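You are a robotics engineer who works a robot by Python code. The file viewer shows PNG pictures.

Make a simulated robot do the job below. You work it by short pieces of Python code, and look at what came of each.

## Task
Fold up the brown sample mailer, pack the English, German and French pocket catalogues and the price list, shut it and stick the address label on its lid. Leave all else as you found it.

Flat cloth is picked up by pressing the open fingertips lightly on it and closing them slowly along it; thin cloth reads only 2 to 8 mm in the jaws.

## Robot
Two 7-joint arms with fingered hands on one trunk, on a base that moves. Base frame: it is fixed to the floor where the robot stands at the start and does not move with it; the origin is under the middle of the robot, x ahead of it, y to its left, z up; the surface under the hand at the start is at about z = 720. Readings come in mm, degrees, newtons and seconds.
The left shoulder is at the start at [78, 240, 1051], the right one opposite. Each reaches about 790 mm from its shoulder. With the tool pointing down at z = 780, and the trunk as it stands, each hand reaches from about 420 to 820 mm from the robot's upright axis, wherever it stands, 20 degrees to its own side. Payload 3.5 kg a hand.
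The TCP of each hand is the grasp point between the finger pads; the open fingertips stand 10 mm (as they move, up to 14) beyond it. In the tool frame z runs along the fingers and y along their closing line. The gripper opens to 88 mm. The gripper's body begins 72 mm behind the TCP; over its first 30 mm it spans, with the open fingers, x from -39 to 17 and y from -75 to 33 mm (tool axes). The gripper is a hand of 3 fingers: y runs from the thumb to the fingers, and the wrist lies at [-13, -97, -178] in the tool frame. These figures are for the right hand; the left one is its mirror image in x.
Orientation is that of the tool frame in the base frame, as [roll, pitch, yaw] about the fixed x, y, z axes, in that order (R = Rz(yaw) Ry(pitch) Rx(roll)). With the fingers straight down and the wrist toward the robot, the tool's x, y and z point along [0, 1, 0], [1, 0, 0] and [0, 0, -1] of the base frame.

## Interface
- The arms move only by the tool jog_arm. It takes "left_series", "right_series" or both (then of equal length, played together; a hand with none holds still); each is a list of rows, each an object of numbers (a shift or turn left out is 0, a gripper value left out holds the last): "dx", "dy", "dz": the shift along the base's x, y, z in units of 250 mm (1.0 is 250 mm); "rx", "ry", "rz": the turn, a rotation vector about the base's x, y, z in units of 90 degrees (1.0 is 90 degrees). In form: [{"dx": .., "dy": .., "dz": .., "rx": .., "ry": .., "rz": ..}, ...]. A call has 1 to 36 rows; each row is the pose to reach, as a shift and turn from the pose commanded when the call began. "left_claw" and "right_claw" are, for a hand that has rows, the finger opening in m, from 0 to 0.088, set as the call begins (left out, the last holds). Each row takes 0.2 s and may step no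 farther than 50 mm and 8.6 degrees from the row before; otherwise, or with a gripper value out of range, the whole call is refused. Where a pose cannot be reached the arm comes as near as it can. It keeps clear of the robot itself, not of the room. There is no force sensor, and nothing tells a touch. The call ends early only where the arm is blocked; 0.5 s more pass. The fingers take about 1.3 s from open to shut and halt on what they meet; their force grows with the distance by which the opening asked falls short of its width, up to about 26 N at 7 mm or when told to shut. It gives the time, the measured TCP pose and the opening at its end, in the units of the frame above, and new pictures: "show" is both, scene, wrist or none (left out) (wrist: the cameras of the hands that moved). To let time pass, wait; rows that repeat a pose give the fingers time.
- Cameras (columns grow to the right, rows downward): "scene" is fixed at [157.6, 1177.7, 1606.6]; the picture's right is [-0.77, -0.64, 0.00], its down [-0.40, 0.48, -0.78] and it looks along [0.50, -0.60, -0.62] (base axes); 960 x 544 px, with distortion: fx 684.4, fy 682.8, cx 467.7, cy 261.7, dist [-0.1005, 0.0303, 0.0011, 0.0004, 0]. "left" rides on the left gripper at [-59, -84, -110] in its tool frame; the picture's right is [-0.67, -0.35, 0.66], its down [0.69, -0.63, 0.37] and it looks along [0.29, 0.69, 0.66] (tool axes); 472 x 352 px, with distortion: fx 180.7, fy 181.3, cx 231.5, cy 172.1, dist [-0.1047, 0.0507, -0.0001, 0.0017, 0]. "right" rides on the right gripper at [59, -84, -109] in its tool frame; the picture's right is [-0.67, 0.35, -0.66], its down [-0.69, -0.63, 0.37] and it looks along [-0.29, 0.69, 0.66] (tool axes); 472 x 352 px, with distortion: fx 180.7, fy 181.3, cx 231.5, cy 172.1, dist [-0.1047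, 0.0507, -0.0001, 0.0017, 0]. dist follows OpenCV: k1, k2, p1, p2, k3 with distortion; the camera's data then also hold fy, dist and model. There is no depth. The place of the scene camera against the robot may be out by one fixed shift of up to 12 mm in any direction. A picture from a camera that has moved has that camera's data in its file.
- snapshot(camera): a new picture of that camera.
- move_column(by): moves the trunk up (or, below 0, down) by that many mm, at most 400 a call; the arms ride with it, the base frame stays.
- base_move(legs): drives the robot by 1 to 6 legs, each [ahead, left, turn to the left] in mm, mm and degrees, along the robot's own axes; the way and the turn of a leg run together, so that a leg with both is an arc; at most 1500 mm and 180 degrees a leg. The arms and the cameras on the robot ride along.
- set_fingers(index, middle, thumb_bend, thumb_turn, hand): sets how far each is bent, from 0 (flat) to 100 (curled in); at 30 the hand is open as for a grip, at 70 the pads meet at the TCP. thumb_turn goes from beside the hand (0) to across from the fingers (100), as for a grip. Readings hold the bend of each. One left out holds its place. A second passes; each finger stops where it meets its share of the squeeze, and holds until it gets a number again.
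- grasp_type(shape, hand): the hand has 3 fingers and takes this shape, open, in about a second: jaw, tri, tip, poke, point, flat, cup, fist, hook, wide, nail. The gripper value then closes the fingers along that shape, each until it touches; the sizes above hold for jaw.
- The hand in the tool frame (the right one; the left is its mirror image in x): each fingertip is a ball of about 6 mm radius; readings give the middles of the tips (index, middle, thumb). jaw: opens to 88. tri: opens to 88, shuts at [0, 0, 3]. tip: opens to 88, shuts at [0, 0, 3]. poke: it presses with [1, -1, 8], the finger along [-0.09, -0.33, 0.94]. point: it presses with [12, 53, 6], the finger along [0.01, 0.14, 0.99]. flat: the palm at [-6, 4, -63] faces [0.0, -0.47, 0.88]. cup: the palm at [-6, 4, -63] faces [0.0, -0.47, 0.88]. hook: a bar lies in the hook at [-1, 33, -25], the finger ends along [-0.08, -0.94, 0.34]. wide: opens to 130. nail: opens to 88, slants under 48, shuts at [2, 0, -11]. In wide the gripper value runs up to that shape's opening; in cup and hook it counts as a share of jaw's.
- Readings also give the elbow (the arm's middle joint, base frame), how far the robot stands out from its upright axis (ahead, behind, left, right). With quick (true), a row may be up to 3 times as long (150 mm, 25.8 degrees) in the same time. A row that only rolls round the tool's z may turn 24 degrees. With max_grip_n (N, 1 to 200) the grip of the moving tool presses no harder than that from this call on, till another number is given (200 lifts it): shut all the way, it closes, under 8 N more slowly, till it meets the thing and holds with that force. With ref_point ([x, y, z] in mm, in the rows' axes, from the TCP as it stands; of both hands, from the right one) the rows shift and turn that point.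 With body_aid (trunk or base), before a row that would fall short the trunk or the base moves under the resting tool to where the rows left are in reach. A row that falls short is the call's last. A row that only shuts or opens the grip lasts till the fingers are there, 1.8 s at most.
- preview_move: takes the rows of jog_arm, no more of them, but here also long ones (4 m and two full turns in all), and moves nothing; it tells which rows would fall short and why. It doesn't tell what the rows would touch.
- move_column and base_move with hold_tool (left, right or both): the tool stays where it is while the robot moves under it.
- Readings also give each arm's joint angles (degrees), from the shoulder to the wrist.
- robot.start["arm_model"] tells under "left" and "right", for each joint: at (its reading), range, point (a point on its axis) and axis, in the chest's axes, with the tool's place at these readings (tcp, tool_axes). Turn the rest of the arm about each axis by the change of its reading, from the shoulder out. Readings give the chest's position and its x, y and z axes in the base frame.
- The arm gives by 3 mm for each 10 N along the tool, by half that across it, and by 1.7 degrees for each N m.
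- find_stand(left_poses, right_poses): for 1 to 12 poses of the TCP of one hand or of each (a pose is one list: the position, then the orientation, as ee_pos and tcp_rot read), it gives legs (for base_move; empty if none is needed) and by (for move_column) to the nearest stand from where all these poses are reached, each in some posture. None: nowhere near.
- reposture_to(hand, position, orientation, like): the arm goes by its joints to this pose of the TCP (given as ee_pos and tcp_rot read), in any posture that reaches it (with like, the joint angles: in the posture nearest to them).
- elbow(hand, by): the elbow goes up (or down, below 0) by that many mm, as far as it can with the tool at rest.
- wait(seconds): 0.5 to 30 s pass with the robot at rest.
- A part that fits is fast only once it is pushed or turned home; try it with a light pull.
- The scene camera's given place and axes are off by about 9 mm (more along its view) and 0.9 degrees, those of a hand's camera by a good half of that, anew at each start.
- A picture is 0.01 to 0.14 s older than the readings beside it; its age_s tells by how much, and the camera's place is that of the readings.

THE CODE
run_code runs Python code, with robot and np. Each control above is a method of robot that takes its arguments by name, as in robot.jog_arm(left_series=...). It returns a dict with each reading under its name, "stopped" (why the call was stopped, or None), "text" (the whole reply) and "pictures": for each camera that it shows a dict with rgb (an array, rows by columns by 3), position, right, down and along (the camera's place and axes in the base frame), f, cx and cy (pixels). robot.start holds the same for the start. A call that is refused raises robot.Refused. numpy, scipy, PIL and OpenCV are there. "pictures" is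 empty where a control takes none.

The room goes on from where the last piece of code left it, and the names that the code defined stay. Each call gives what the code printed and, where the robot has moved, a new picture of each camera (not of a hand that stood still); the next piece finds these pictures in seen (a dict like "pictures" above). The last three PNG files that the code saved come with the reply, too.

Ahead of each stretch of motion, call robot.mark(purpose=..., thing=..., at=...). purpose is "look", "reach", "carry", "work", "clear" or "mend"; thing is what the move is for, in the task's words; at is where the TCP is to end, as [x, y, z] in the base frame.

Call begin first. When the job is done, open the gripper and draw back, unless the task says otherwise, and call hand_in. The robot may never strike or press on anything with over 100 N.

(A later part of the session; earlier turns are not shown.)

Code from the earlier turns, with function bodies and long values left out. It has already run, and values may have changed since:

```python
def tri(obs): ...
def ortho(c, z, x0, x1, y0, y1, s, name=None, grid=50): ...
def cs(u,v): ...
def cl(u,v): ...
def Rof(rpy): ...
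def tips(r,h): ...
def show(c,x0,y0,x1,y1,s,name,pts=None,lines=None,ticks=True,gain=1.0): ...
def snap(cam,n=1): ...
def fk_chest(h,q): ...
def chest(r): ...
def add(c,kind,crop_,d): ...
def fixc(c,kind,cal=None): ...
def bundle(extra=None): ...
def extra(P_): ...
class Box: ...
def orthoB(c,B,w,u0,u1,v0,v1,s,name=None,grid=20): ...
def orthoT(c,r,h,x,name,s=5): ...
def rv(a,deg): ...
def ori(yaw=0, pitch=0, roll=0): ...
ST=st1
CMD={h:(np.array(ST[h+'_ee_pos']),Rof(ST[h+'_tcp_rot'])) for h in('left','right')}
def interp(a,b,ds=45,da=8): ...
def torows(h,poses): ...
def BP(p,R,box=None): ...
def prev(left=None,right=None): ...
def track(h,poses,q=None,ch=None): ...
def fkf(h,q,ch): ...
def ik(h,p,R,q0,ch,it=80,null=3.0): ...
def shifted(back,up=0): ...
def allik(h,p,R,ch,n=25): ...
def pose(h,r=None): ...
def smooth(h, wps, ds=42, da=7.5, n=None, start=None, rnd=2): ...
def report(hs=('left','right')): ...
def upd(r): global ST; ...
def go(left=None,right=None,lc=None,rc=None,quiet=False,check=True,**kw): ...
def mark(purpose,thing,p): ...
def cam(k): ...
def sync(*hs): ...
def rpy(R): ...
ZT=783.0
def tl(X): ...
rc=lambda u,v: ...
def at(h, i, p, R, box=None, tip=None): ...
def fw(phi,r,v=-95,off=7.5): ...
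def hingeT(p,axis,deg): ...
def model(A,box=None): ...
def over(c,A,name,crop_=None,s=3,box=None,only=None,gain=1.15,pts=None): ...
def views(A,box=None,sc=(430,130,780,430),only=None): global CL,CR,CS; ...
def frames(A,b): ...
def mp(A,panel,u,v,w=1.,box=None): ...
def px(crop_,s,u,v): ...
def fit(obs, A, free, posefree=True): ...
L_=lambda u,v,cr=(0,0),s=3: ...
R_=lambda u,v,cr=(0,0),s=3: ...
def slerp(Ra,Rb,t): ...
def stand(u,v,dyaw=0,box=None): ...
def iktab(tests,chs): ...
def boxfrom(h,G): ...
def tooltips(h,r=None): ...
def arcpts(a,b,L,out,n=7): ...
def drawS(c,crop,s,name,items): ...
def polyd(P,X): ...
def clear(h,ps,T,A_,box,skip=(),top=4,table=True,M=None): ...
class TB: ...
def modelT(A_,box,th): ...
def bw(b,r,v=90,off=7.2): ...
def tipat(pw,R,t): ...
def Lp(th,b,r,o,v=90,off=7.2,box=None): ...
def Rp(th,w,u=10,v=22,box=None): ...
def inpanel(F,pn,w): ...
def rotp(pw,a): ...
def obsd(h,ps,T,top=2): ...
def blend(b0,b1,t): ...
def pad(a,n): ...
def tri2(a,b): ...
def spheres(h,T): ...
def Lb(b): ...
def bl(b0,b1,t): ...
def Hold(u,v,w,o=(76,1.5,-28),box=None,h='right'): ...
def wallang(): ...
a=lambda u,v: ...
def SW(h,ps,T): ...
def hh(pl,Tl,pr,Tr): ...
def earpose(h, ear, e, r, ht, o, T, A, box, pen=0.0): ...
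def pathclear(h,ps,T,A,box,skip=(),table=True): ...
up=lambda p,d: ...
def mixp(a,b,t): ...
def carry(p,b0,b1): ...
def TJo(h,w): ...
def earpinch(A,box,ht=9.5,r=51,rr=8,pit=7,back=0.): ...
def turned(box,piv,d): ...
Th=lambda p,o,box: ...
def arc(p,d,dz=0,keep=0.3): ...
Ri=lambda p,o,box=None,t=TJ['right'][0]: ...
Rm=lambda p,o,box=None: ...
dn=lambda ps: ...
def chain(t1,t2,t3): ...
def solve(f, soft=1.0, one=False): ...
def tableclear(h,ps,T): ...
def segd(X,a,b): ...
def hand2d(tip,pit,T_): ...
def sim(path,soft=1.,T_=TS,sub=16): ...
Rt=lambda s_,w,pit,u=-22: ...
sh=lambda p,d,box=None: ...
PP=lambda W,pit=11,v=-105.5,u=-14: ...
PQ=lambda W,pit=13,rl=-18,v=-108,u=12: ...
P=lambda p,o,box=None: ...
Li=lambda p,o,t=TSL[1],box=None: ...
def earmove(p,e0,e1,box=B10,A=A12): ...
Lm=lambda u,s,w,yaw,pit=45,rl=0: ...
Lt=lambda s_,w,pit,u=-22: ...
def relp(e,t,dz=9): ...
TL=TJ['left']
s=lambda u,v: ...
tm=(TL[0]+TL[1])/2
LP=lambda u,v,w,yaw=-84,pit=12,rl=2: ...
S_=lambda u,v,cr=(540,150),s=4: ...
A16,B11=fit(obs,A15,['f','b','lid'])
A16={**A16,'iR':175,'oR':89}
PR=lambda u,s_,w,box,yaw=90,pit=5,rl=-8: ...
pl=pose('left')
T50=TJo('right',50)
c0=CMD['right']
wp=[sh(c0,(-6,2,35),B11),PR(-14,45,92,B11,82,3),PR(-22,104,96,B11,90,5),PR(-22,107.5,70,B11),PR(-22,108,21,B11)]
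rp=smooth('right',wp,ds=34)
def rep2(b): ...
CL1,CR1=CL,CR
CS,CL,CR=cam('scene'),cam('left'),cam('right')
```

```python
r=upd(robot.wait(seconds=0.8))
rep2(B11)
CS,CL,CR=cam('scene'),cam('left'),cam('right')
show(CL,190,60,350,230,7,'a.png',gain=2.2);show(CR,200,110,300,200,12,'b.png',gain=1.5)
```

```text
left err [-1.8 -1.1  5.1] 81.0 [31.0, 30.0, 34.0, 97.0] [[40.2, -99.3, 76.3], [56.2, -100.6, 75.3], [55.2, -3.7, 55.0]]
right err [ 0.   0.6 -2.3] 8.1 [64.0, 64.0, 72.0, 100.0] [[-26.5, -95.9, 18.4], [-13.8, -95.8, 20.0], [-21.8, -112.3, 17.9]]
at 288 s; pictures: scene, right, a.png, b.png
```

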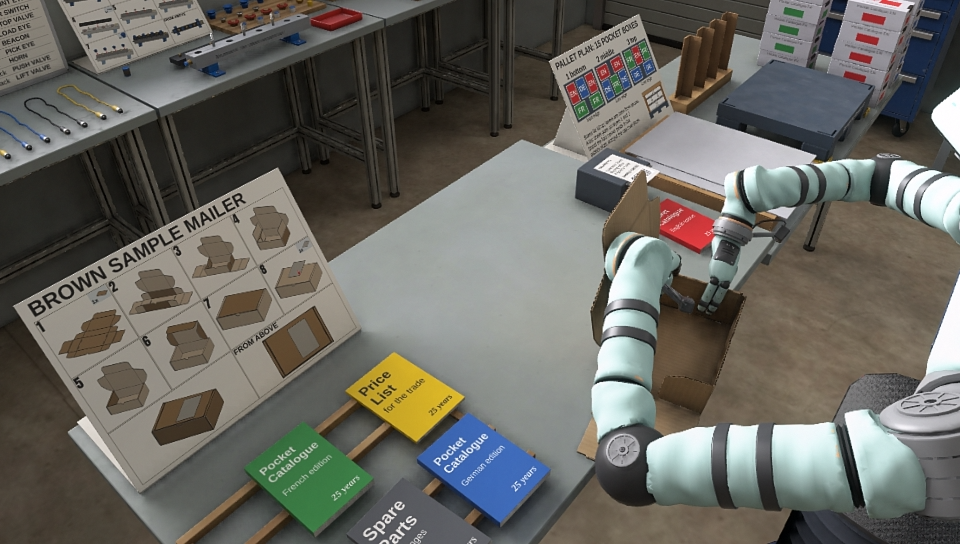

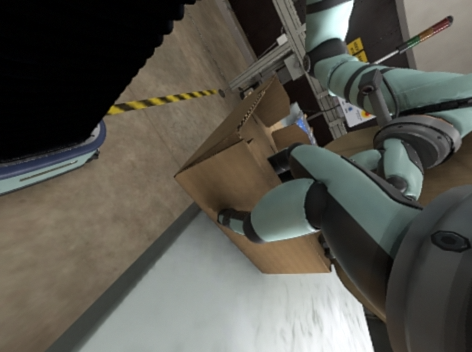

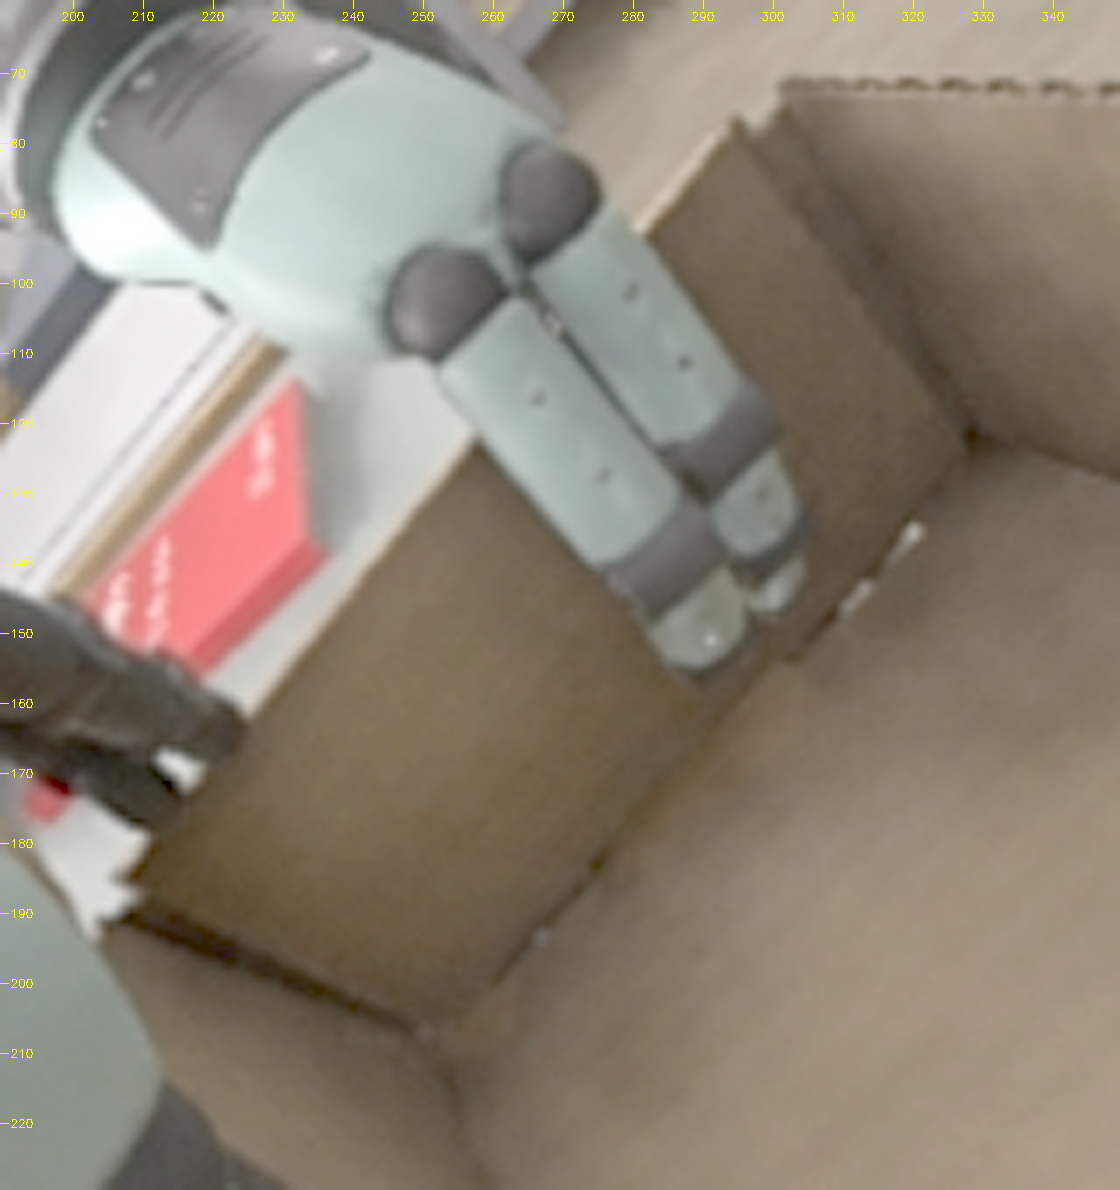

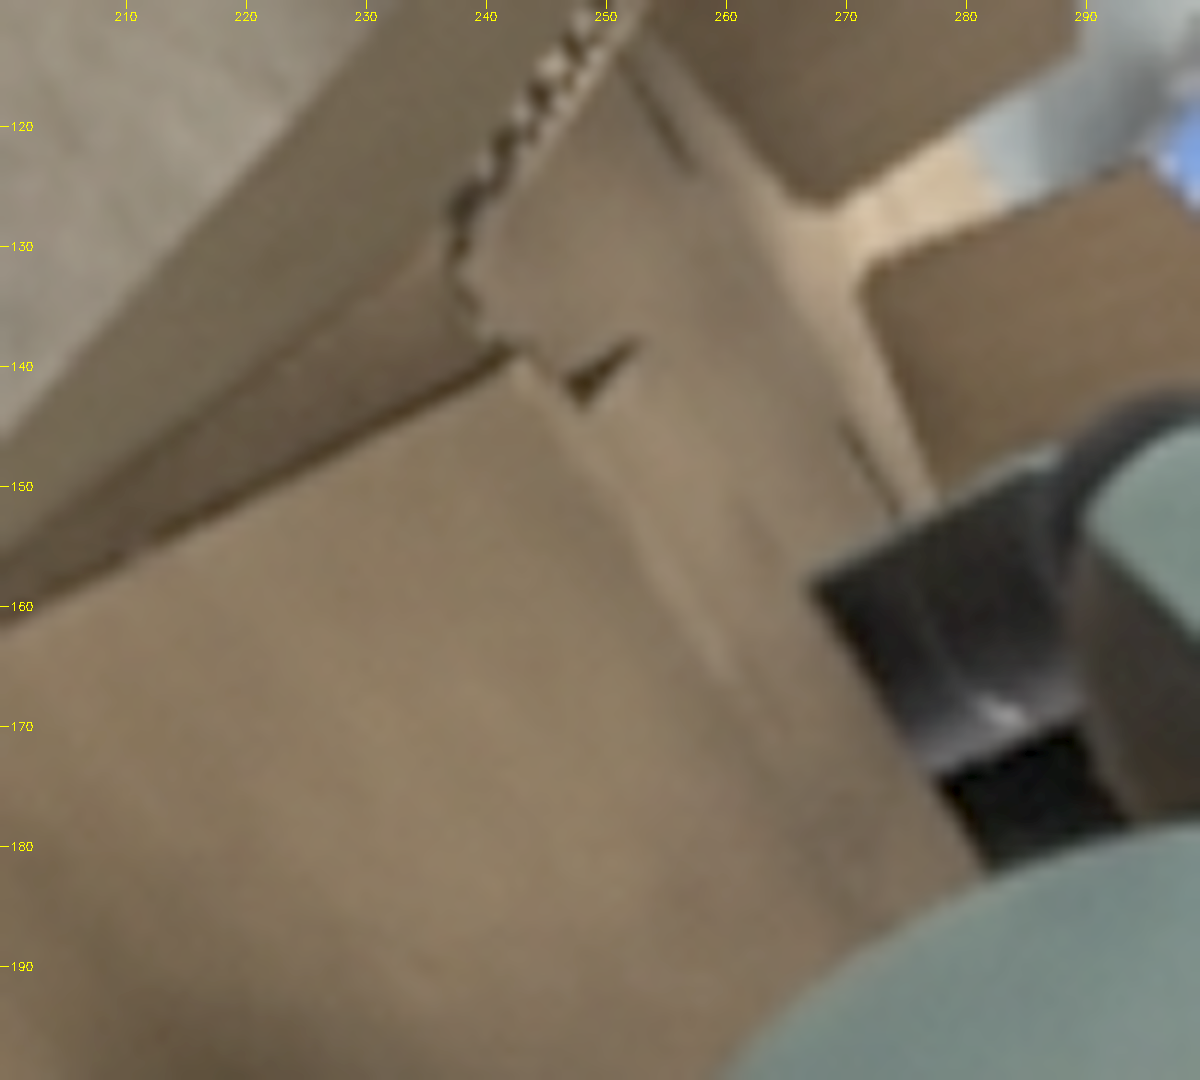

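```python
CL1,CR1=CL,CR
r=go(left=[LP(47,-105,67),LP(47,-105,64.5),LP(47,-105,63)],right=[PR(-22,109,19,B11),PR(-22,109,18,B11),PR(-22,109,17.5,B11)],quiet=True)
rep2(B11)
CS,CL,CR=cam('scene'),cam('left'),cam('right')
show(CL,190,60,350,230,7,'a.png',gain=2.2);show(CR,200,110,300,200,12,'b.png',gain=1.5)
```

```text
left err [-0.7 -0.3  8. ] 80.7 [31.0, 29.0, 34.0, 97.0] [[41.4, -98.9, 73.1], [56.7, -102.6, 74.3], [56.5, -2.1, 49.5]]
right err [ 0.7 -0.2  0.3] 8.2 [65.0, 65.0, 71.0, 100.0] [[-26.6, -97.3, 18.0], [-13.1, -96.5, 20.1], [-21.1, -113.0, 18.0]]
at 292 s; pictures: scene, a.png, b.png
```

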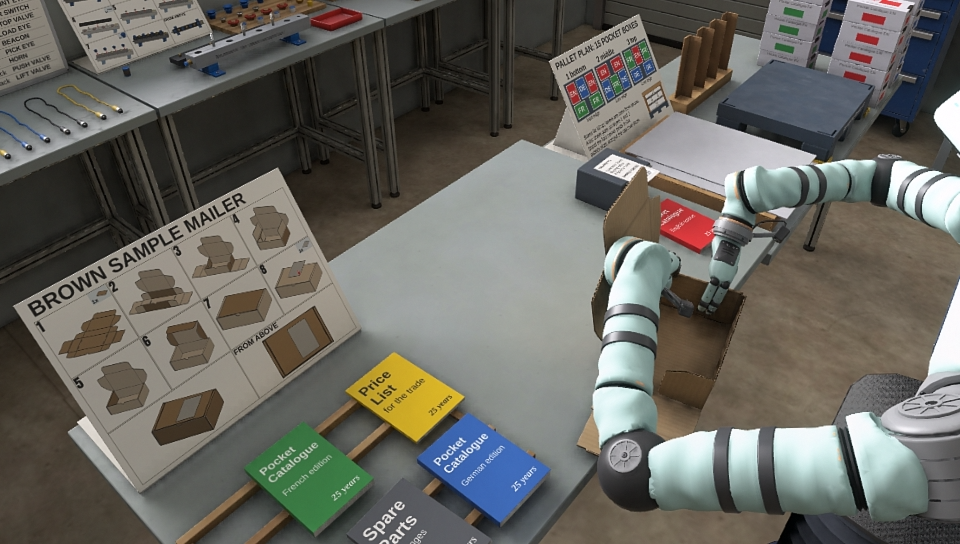

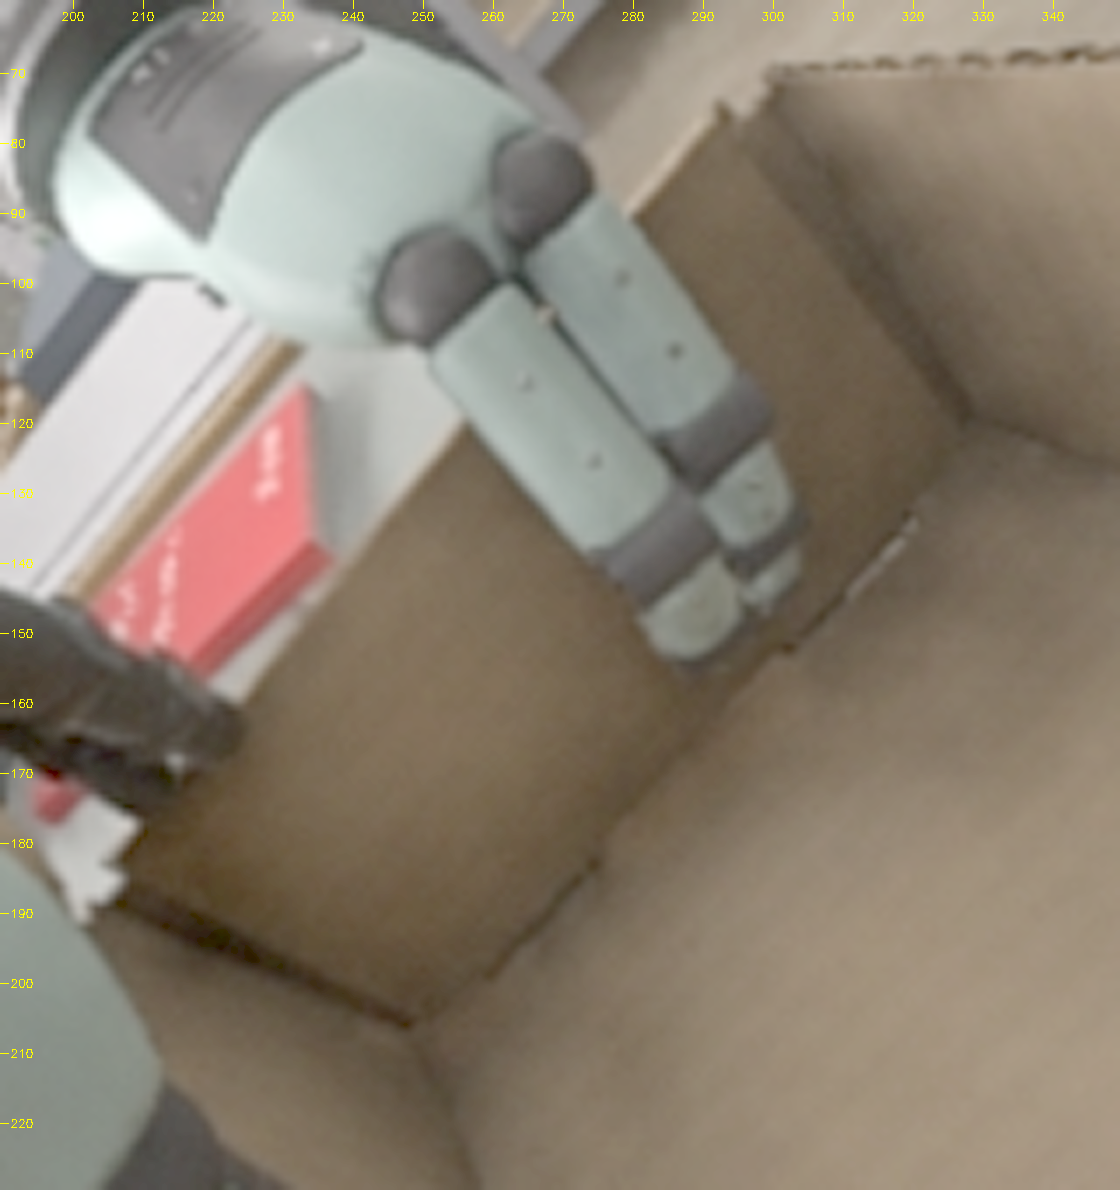

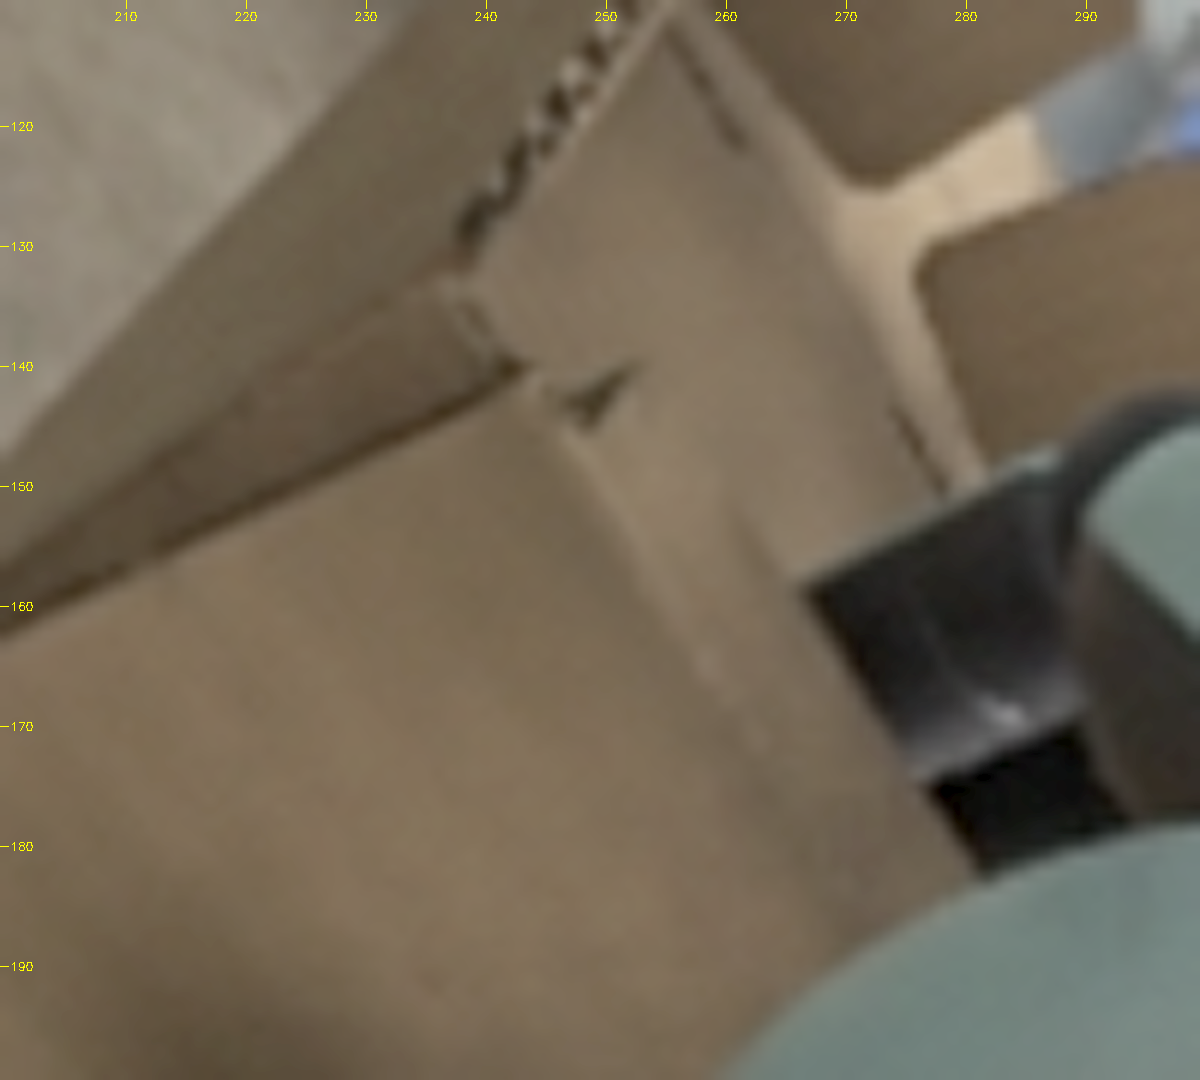

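```python
r=go(left=[LP(47,-105,67),LP(47,-105.5,71),LP(47,-105.5,71.5)],right=[PR(-22,108.5,19,B11)],rc=15,quiet=True)
rep2(B11)
CL=cam('left'); show(CL,190,60,350,230,7,'a.png',gain=2.2)
r=go(left=[LP(47,-105.5,68),LP(47,-105.5,65),LP(47,-105.5,63)],quiet=True)
rep2(B11)
CS,CL,CR=cam('scene'),cam('left'),cam('right')
show(CL,190,60,350,230,7,'b.png',gain=2.2);show(CR,200,110,300,200,12,'c.png',gain=1.5)
```

```text
left err [-0.6 -1.4  4.9] 80.8 [31.0, 32.0, 34.0, 97.0] [[41.4, -100.7, 77.6], [56.8, -100.8, 76.5], [56.9, -5.1, 56.2]]
right err [ 0.5 -0.3 -1.3] 13.4 [61.0, 62.0, 68.0, 100.0] [[-26.5, -93.0, 18.2], [-13.4, -93.4, 19.6], [-21.2, -114.9, 18.4]]
left err [-0.7  1.   7.8] 81.0 [31.0, 29.0, 34.0, 97.0] [[41.3, -98.2, 72.8], [56.8, -101.6, 74.1], [56.6, -1.6, 48.6]]
right err [ 0.3  0.1 -1.4] 11.7 [66.0, 66.0, 66.0, 100.0] [[-25.6, -97.7, 18.2], [-12.7, -96.5, 20.8], [-22.9, -116.9, 17.9]]
at 298 s; pictures: scene, a.png, b.png, c.png
```

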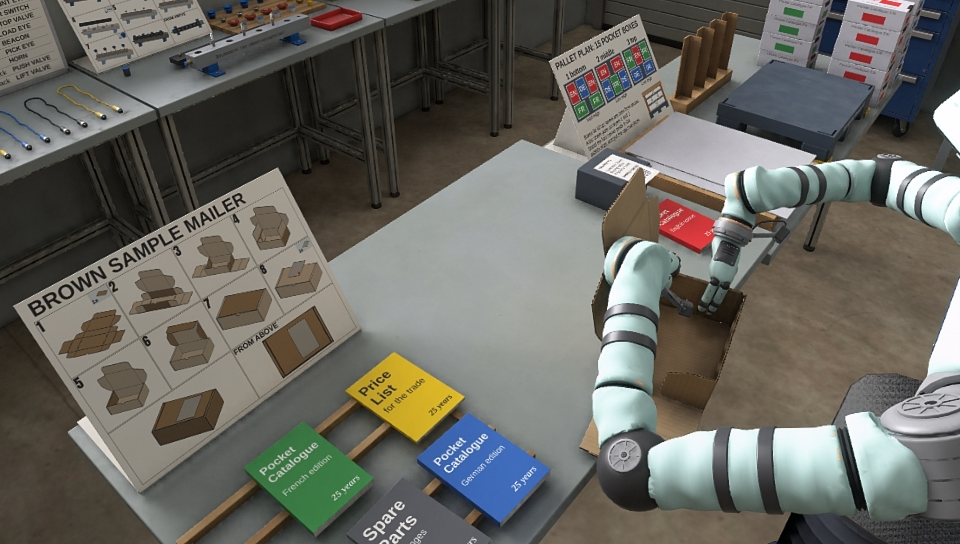

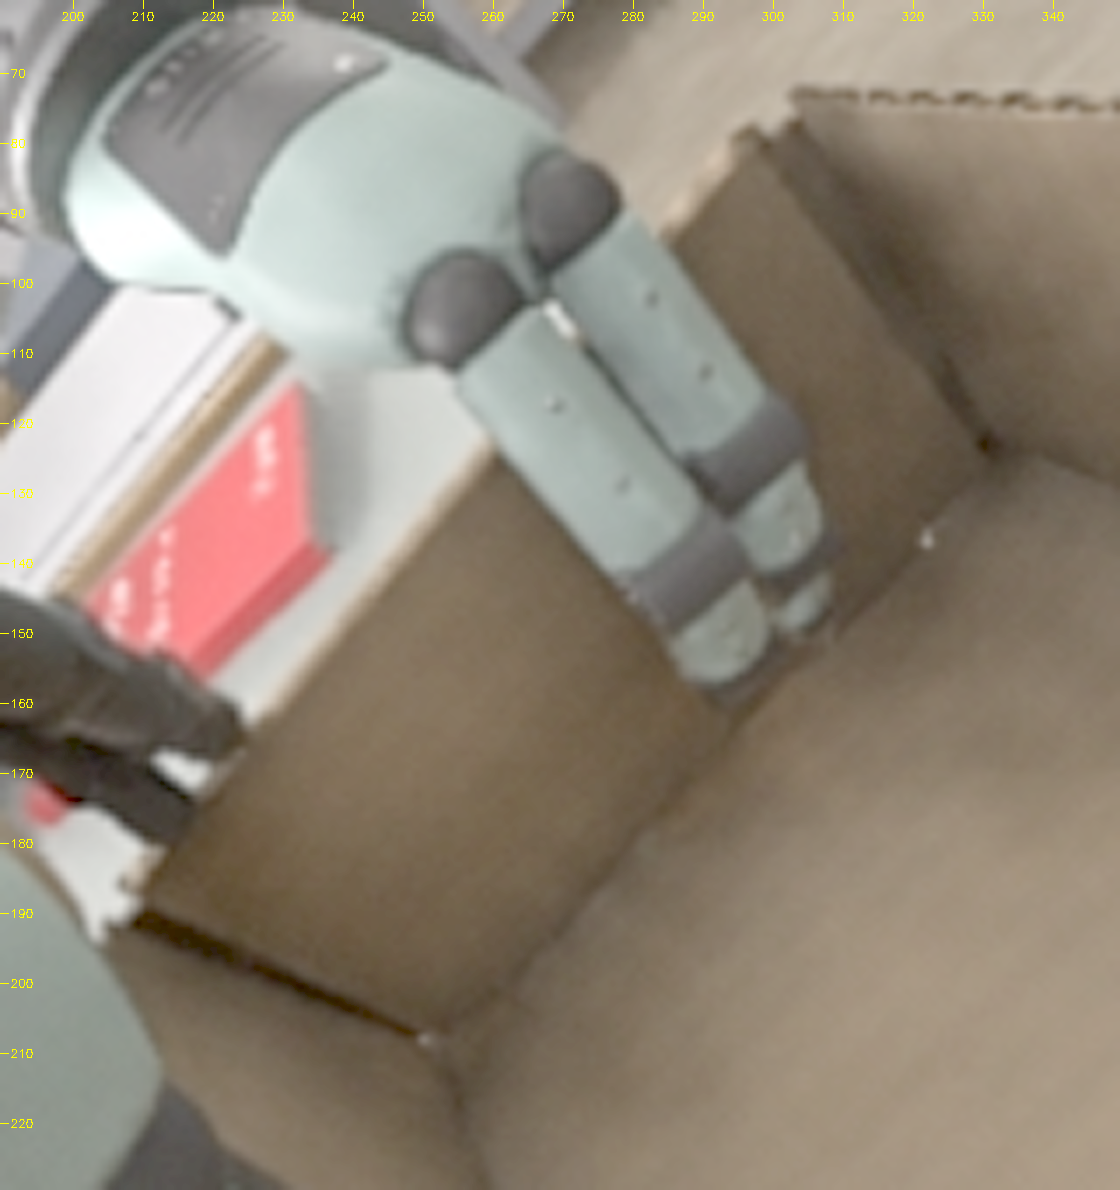

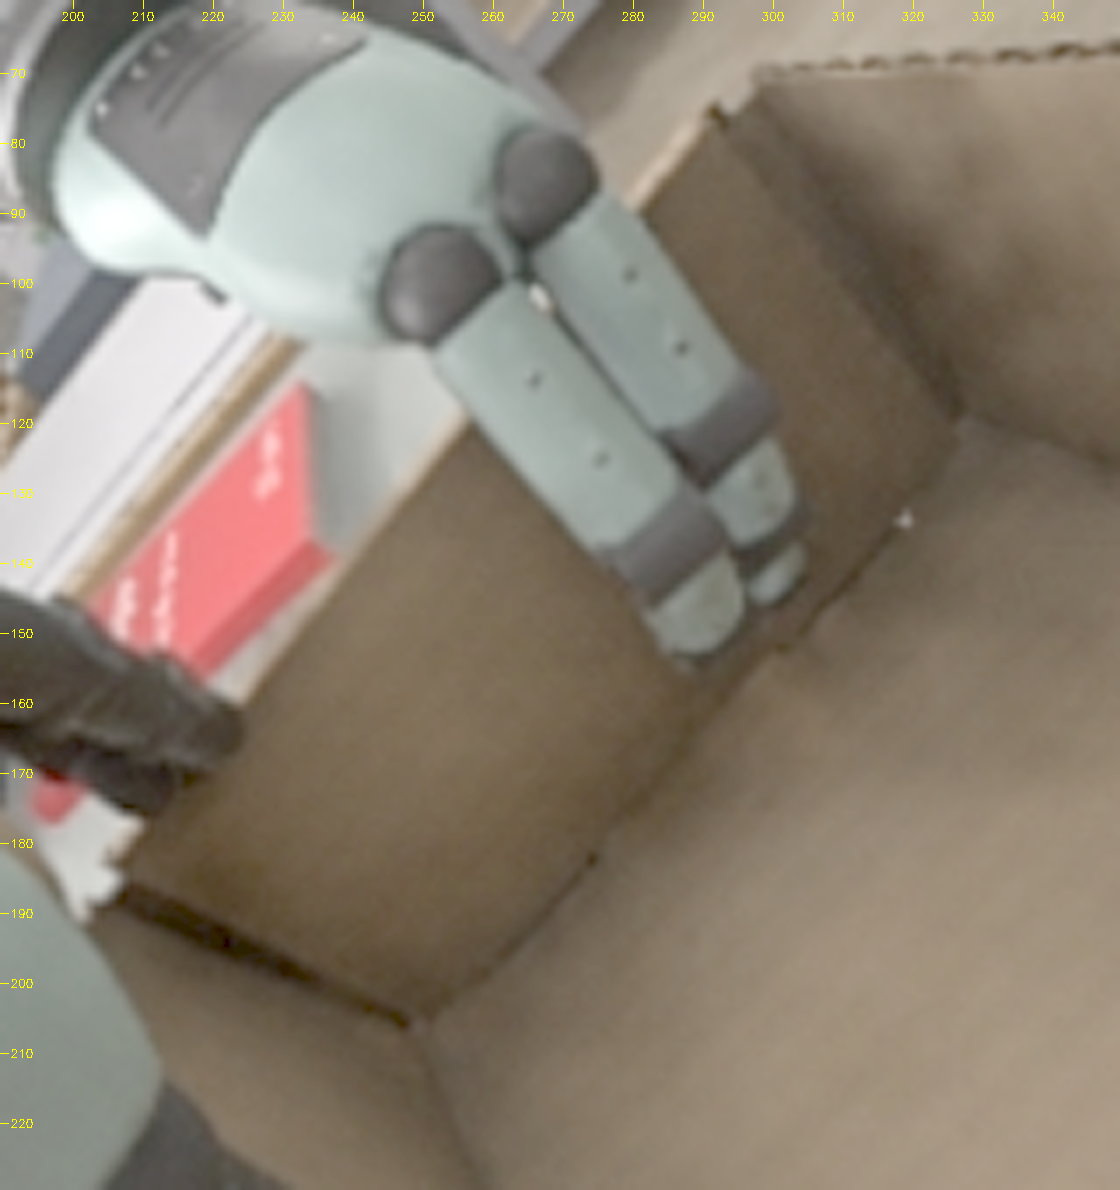

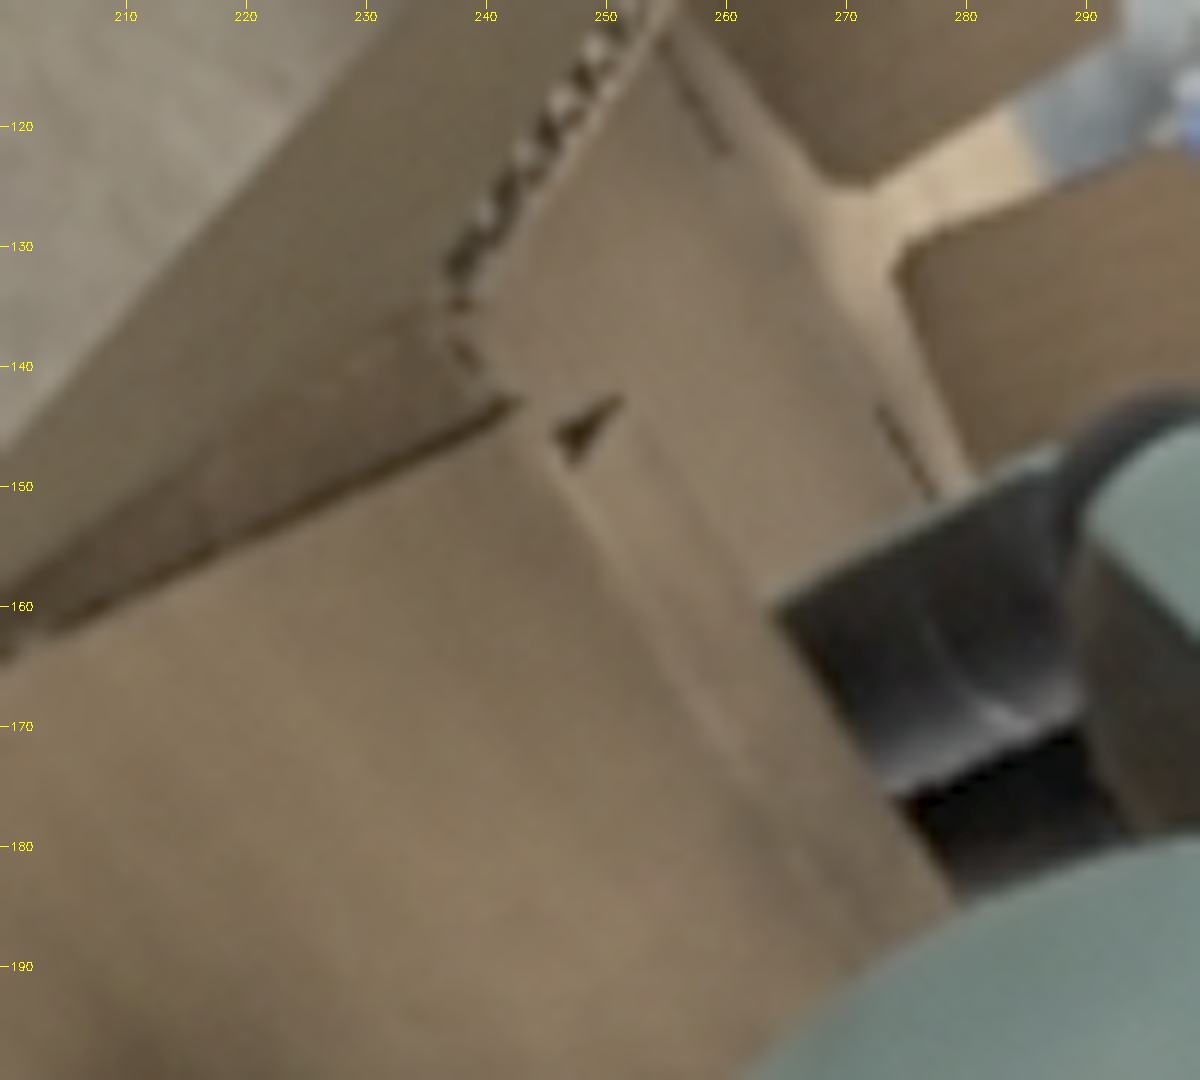

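```python
lp=smooth('left',[LP(46,-105,92),LP(30,-70,108,-82,14)])
print(pathclear('left',lp[1:],TL,A16,B11))
mark('clear','mailer right inner wall',lp[-1])
r=go(left=lp,right=[CMD['right']],rc=26,quiet=True)
rep2(B11)
CS,CL,CR=cam('scene'),cam('left'),cam('right')
show(CL,190,60,350,230,7,'b.png',gain=2.2);show(CR,200,110,300,200,12,'c.png',gain=1.5);over(CS,A16,'a.png',(540,150,800,480),4,B11,None)
```

```text
((13.1, 'tuck', 'wrist'), 0)
left err [-1.4  1.1 -0.5] 81.0 [31.0, 30.0, 34.0, 97.0] [[30.5, -60.7, 107.6], [45.6, -61.6, 107.3], [42.4, 35.3, 85.2]]
right err [-1.2 -0.2 -1.4] 25.6 [58.0, 59.0, 58.0, 100.0] [[-27.9, -89.7, 17.2], [-14.6, -89.4, 20.7], [-23.2, -127.4, 16.4]]
at 301 s; pictures: scene, right, left, b.png, c.png, a.png
```

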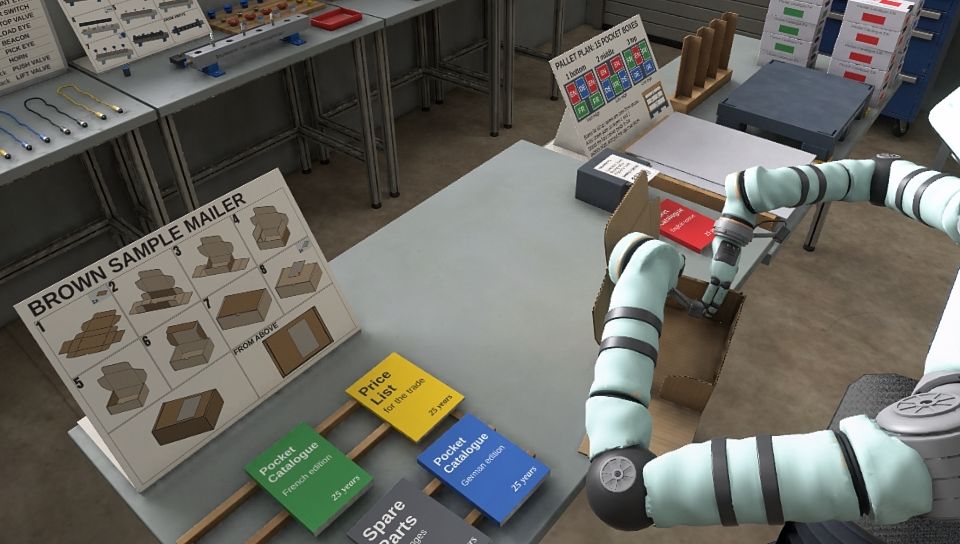

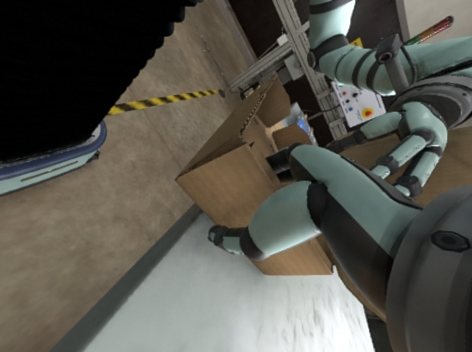

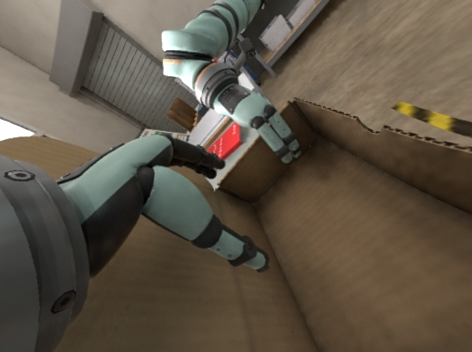

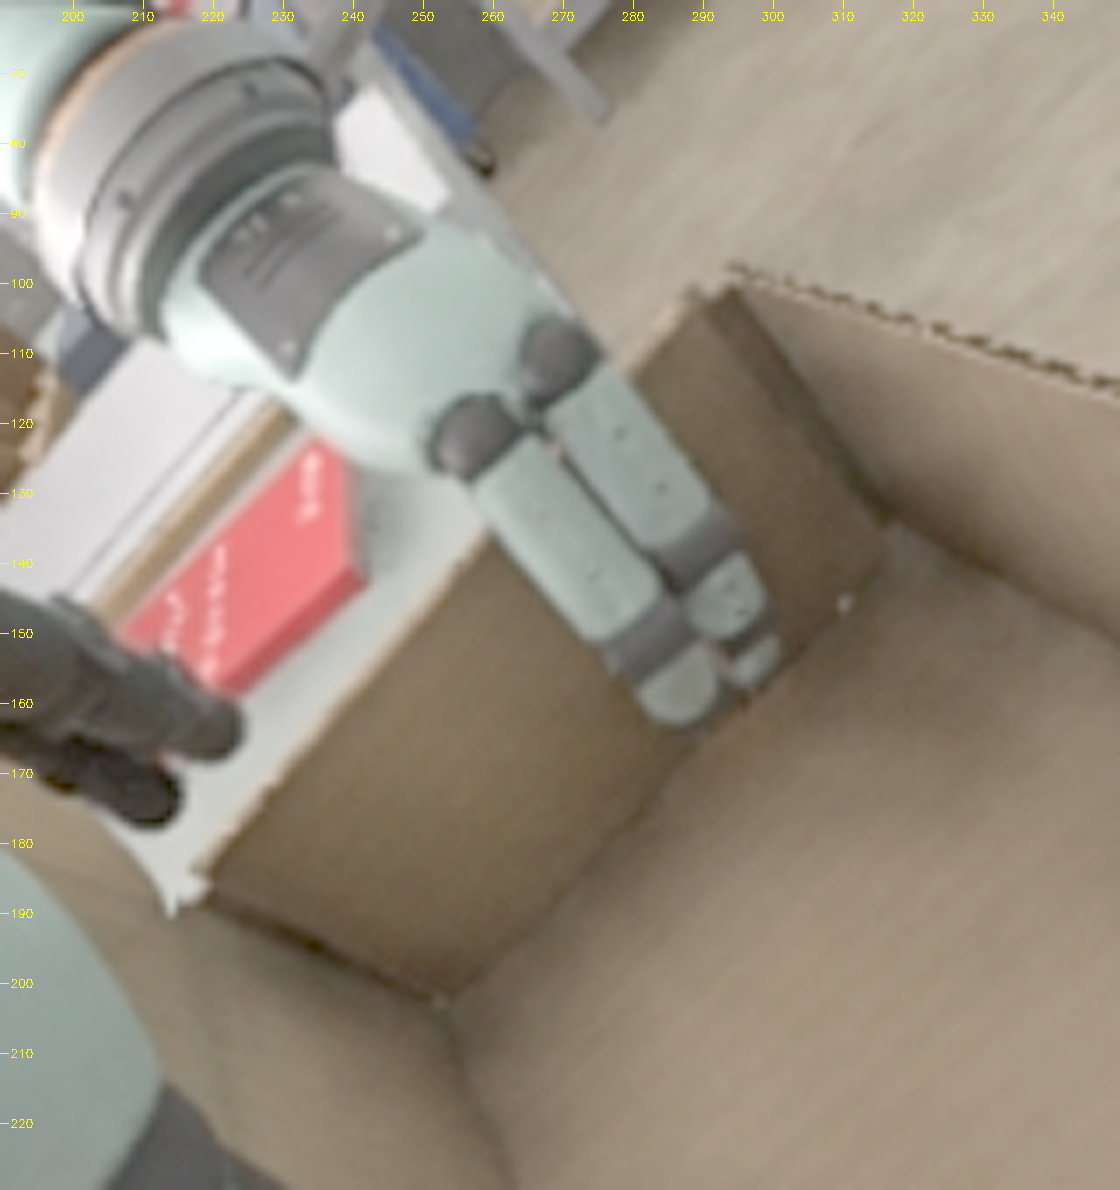

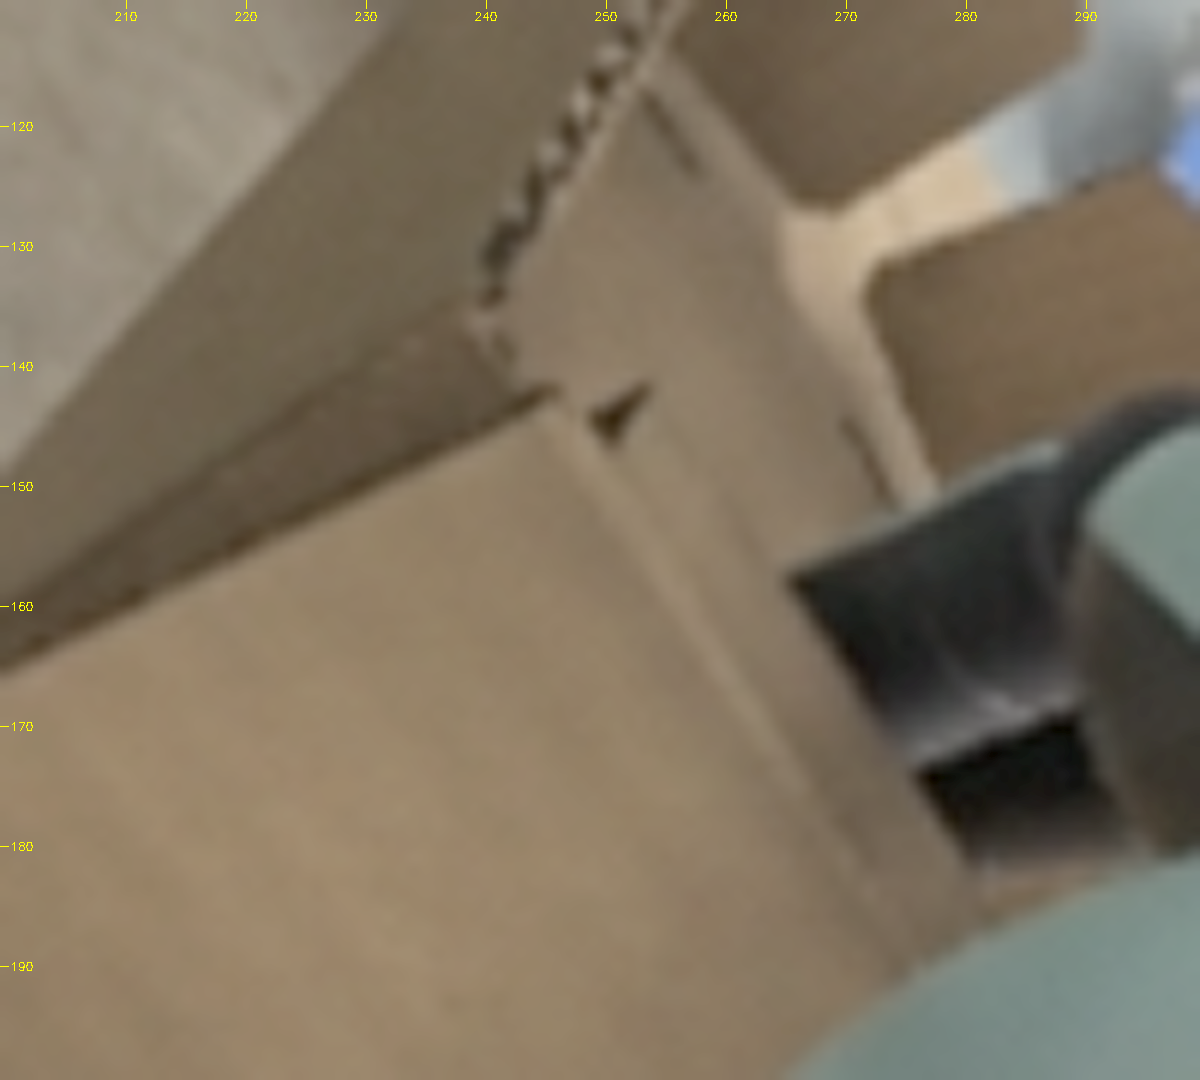

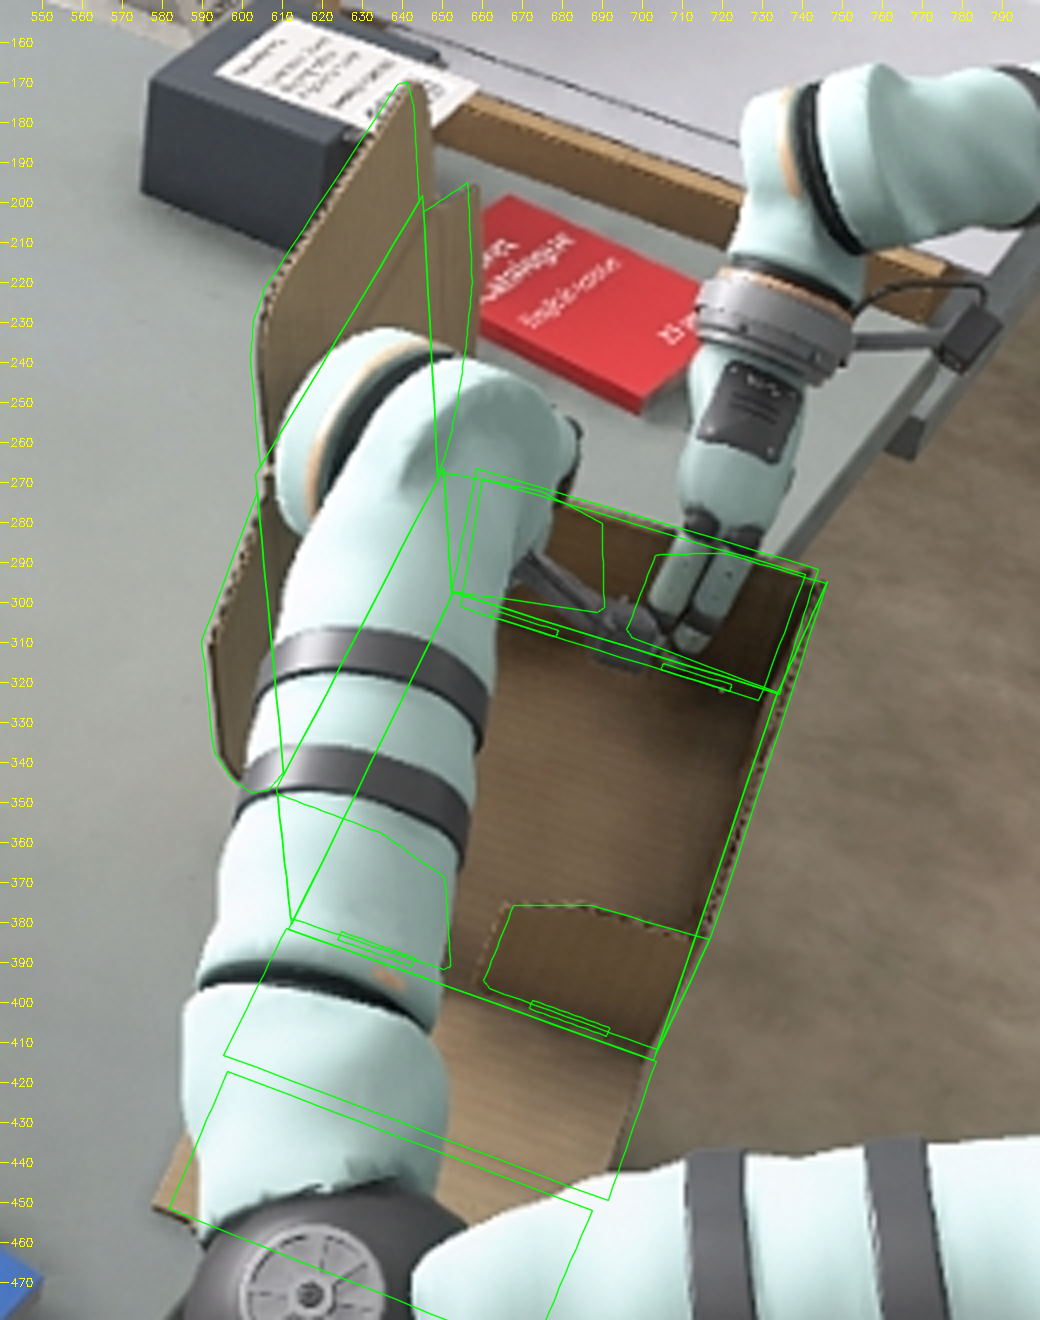

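```python
obs=[(*S_(153,1208),'iL',(65,252.5)),(*S_(645,1058),'base',(-71,110)),(*S_(702,937),'f',(-139.5,107)),(*S_(820,583),'f',(-139.5,-107)),(*S_(416,84),'tuck',(338,-82)),(*S_(479,186),'lfR',(251,-159)),
 (*R_(0,0),'base',(0,0))][:-1]
obs+=[(CR,px((200,110),12,697,178),'base',(-23,104)),(CR,px((200,110),12,845,420),'base',(23,104)),(CR,px((200,110),12,900,512),'base',(52.5,104)),(CL,px((190,60),7,845,603),'base',(-52.5,-103)),(CL,px((190,60),7,730,267),'f',(-139.5,-107))]
A17,B11b=fit(obs,{**A16,'iR':180,'oR':90},['f','b','lid'])
print(B11b.L(tips(ST,'right')).round(1),B11b.L(CMD['right'][0]))
B12=Box(422,386,0,ZT)
g0=PR(-22,109.5,19,B11b)
bs=[Box(*(B11b.o[:2]+(B12.o[:2]-B11b.o[:2])*t),B11b.yaw*(1-t),ZT) for t in (0.15,0.4,0.65,0.88,1)]
rp=[PR(-22,109.5,19.5,b) for b in bs]
LPb=lambda b,u,v,w,yaw=-84,pit=12,rl=2:tipat(b.W((u,v,w)),b.R@ori(yaw,pit,rl),tm)
lp=smooth('left',[LPb(B12,-25,60,125,-82,20),LPb(B12,-50,130,122,-80,26)],n=5)
for i,p in enumerate(lp): print(i,clear('left',p,TL,A17,bs[min(i,4)],top=2),clear('left',p,TL,A17,bs[max(0,min(i-2,4))],top=1))
print(prev(left=lp,right=pad(rp,len(lp))))
```

```text
shift [-28.6   7.7  11.4] pose [404.4 374.7 783. ] 11.4 {'f': np.float64(84.5), 'b': np.float64(82.9), 'lid': np.float64(-3.4)} res [ 1.6  1.3  0.9  0.5  0.1  0.3  2.4  2.9 11.6  1.   1.2]
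[[ -30.   -92.2   17.2]
 [ -16.6  -91.8   20.7]
 [ -25.1 -129.8   16.4]] [ -24.39037982 -111.20171187   21.9594994 ]
0 [(32.7, 'lfL', 'fl2'), (33.3, 'lid', 'fl2')] [(32.7, 'lfL', 'fl2')]
1 [(27.7, 'beL', 'th7'), (34.6, 'feL', 'th7')] [(23.6, 'beL', 'th7')]
2 [(28.6, 'feL', 'th7'), (33.4, 'beL', 'th7')] [(27.5, 'beL', 'th7')]
3 [(52.1, 'feL', 'th7'), (64.3, 'f', 'idx7')] [(59.4, 'feL', 'idx7')]
4 [(47.7, 'feL', 'mid7'), (53.4, 'f', 'idx7')] [(48.0, 'feL', 'idx7')]
5 [(50.9, 'feL', 'mid7'), (53.9, 'f', 'idx7')] [(51.5, 'feL', 'mid7')]
every row is in reach
left fingertips at the last pose, as now bent (base frame): [[363.0, 515.0, 905.0], [378.0, 517.0, 905.0], [355.0, 605.0, 863.0]]
right fingertips at the last pose, as now bent (base frame): [[394.0, 295.0, 801.0], [408.0, 295.0, 804.0], [399.0, 257.0, 801.0]]
at 303 s; pictures: scene
```

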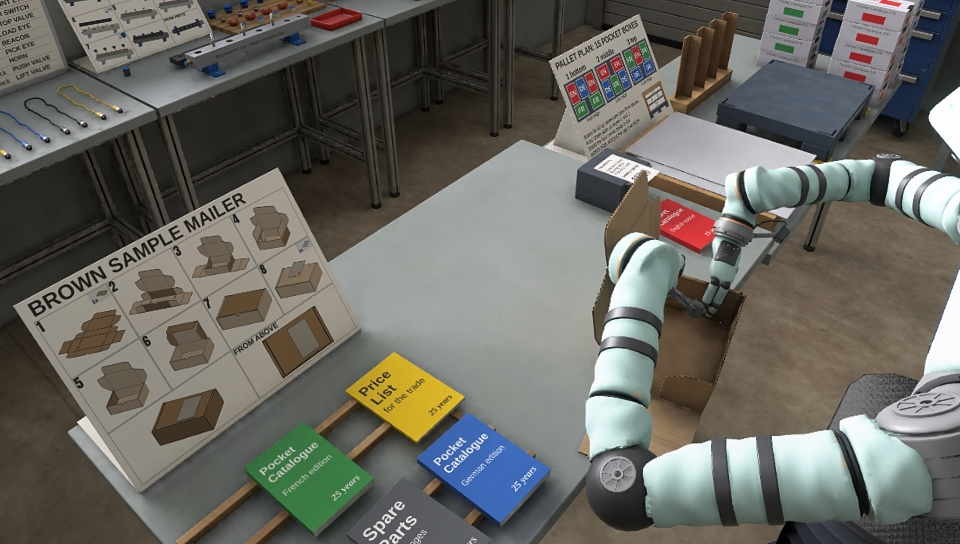

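```python
g0=CMD['right']
rp=[carry(g0,B11b,b) for b in bs]
mark('mend','mailer (slide it square again)',rp[-1])
r=go(right=[g0],rc=0,max_grip_n=20,quiet=True)
print(ST['right_gripper_width'])
r=go(left=lp,right=pad(rp,len(lp)),quiet=True)
rep2(B12)
views(A17,B12,sc=(500,150,800,500))
```

```text
6.8
left err [-0.5  0.9 -1.1] 81.0 [31.0, 30.0, 34.0, 97.0] [[-58.8, 129.7, 121.1], [-43.8, 131.9, 120.9], [-66.2, 219.2, 78.9]]
right err [-1.1 -0.7 -2.1] 5.5 [70.0, 68.0, 65.0, 100.0] [[-33.3, -106.7, 15.8], [-16.6, -103.8, 19.2], [-25.2, -122.2, 17.4]]
at 308 s; pictures: scene, right, left, a.png, b.png, c.png
```

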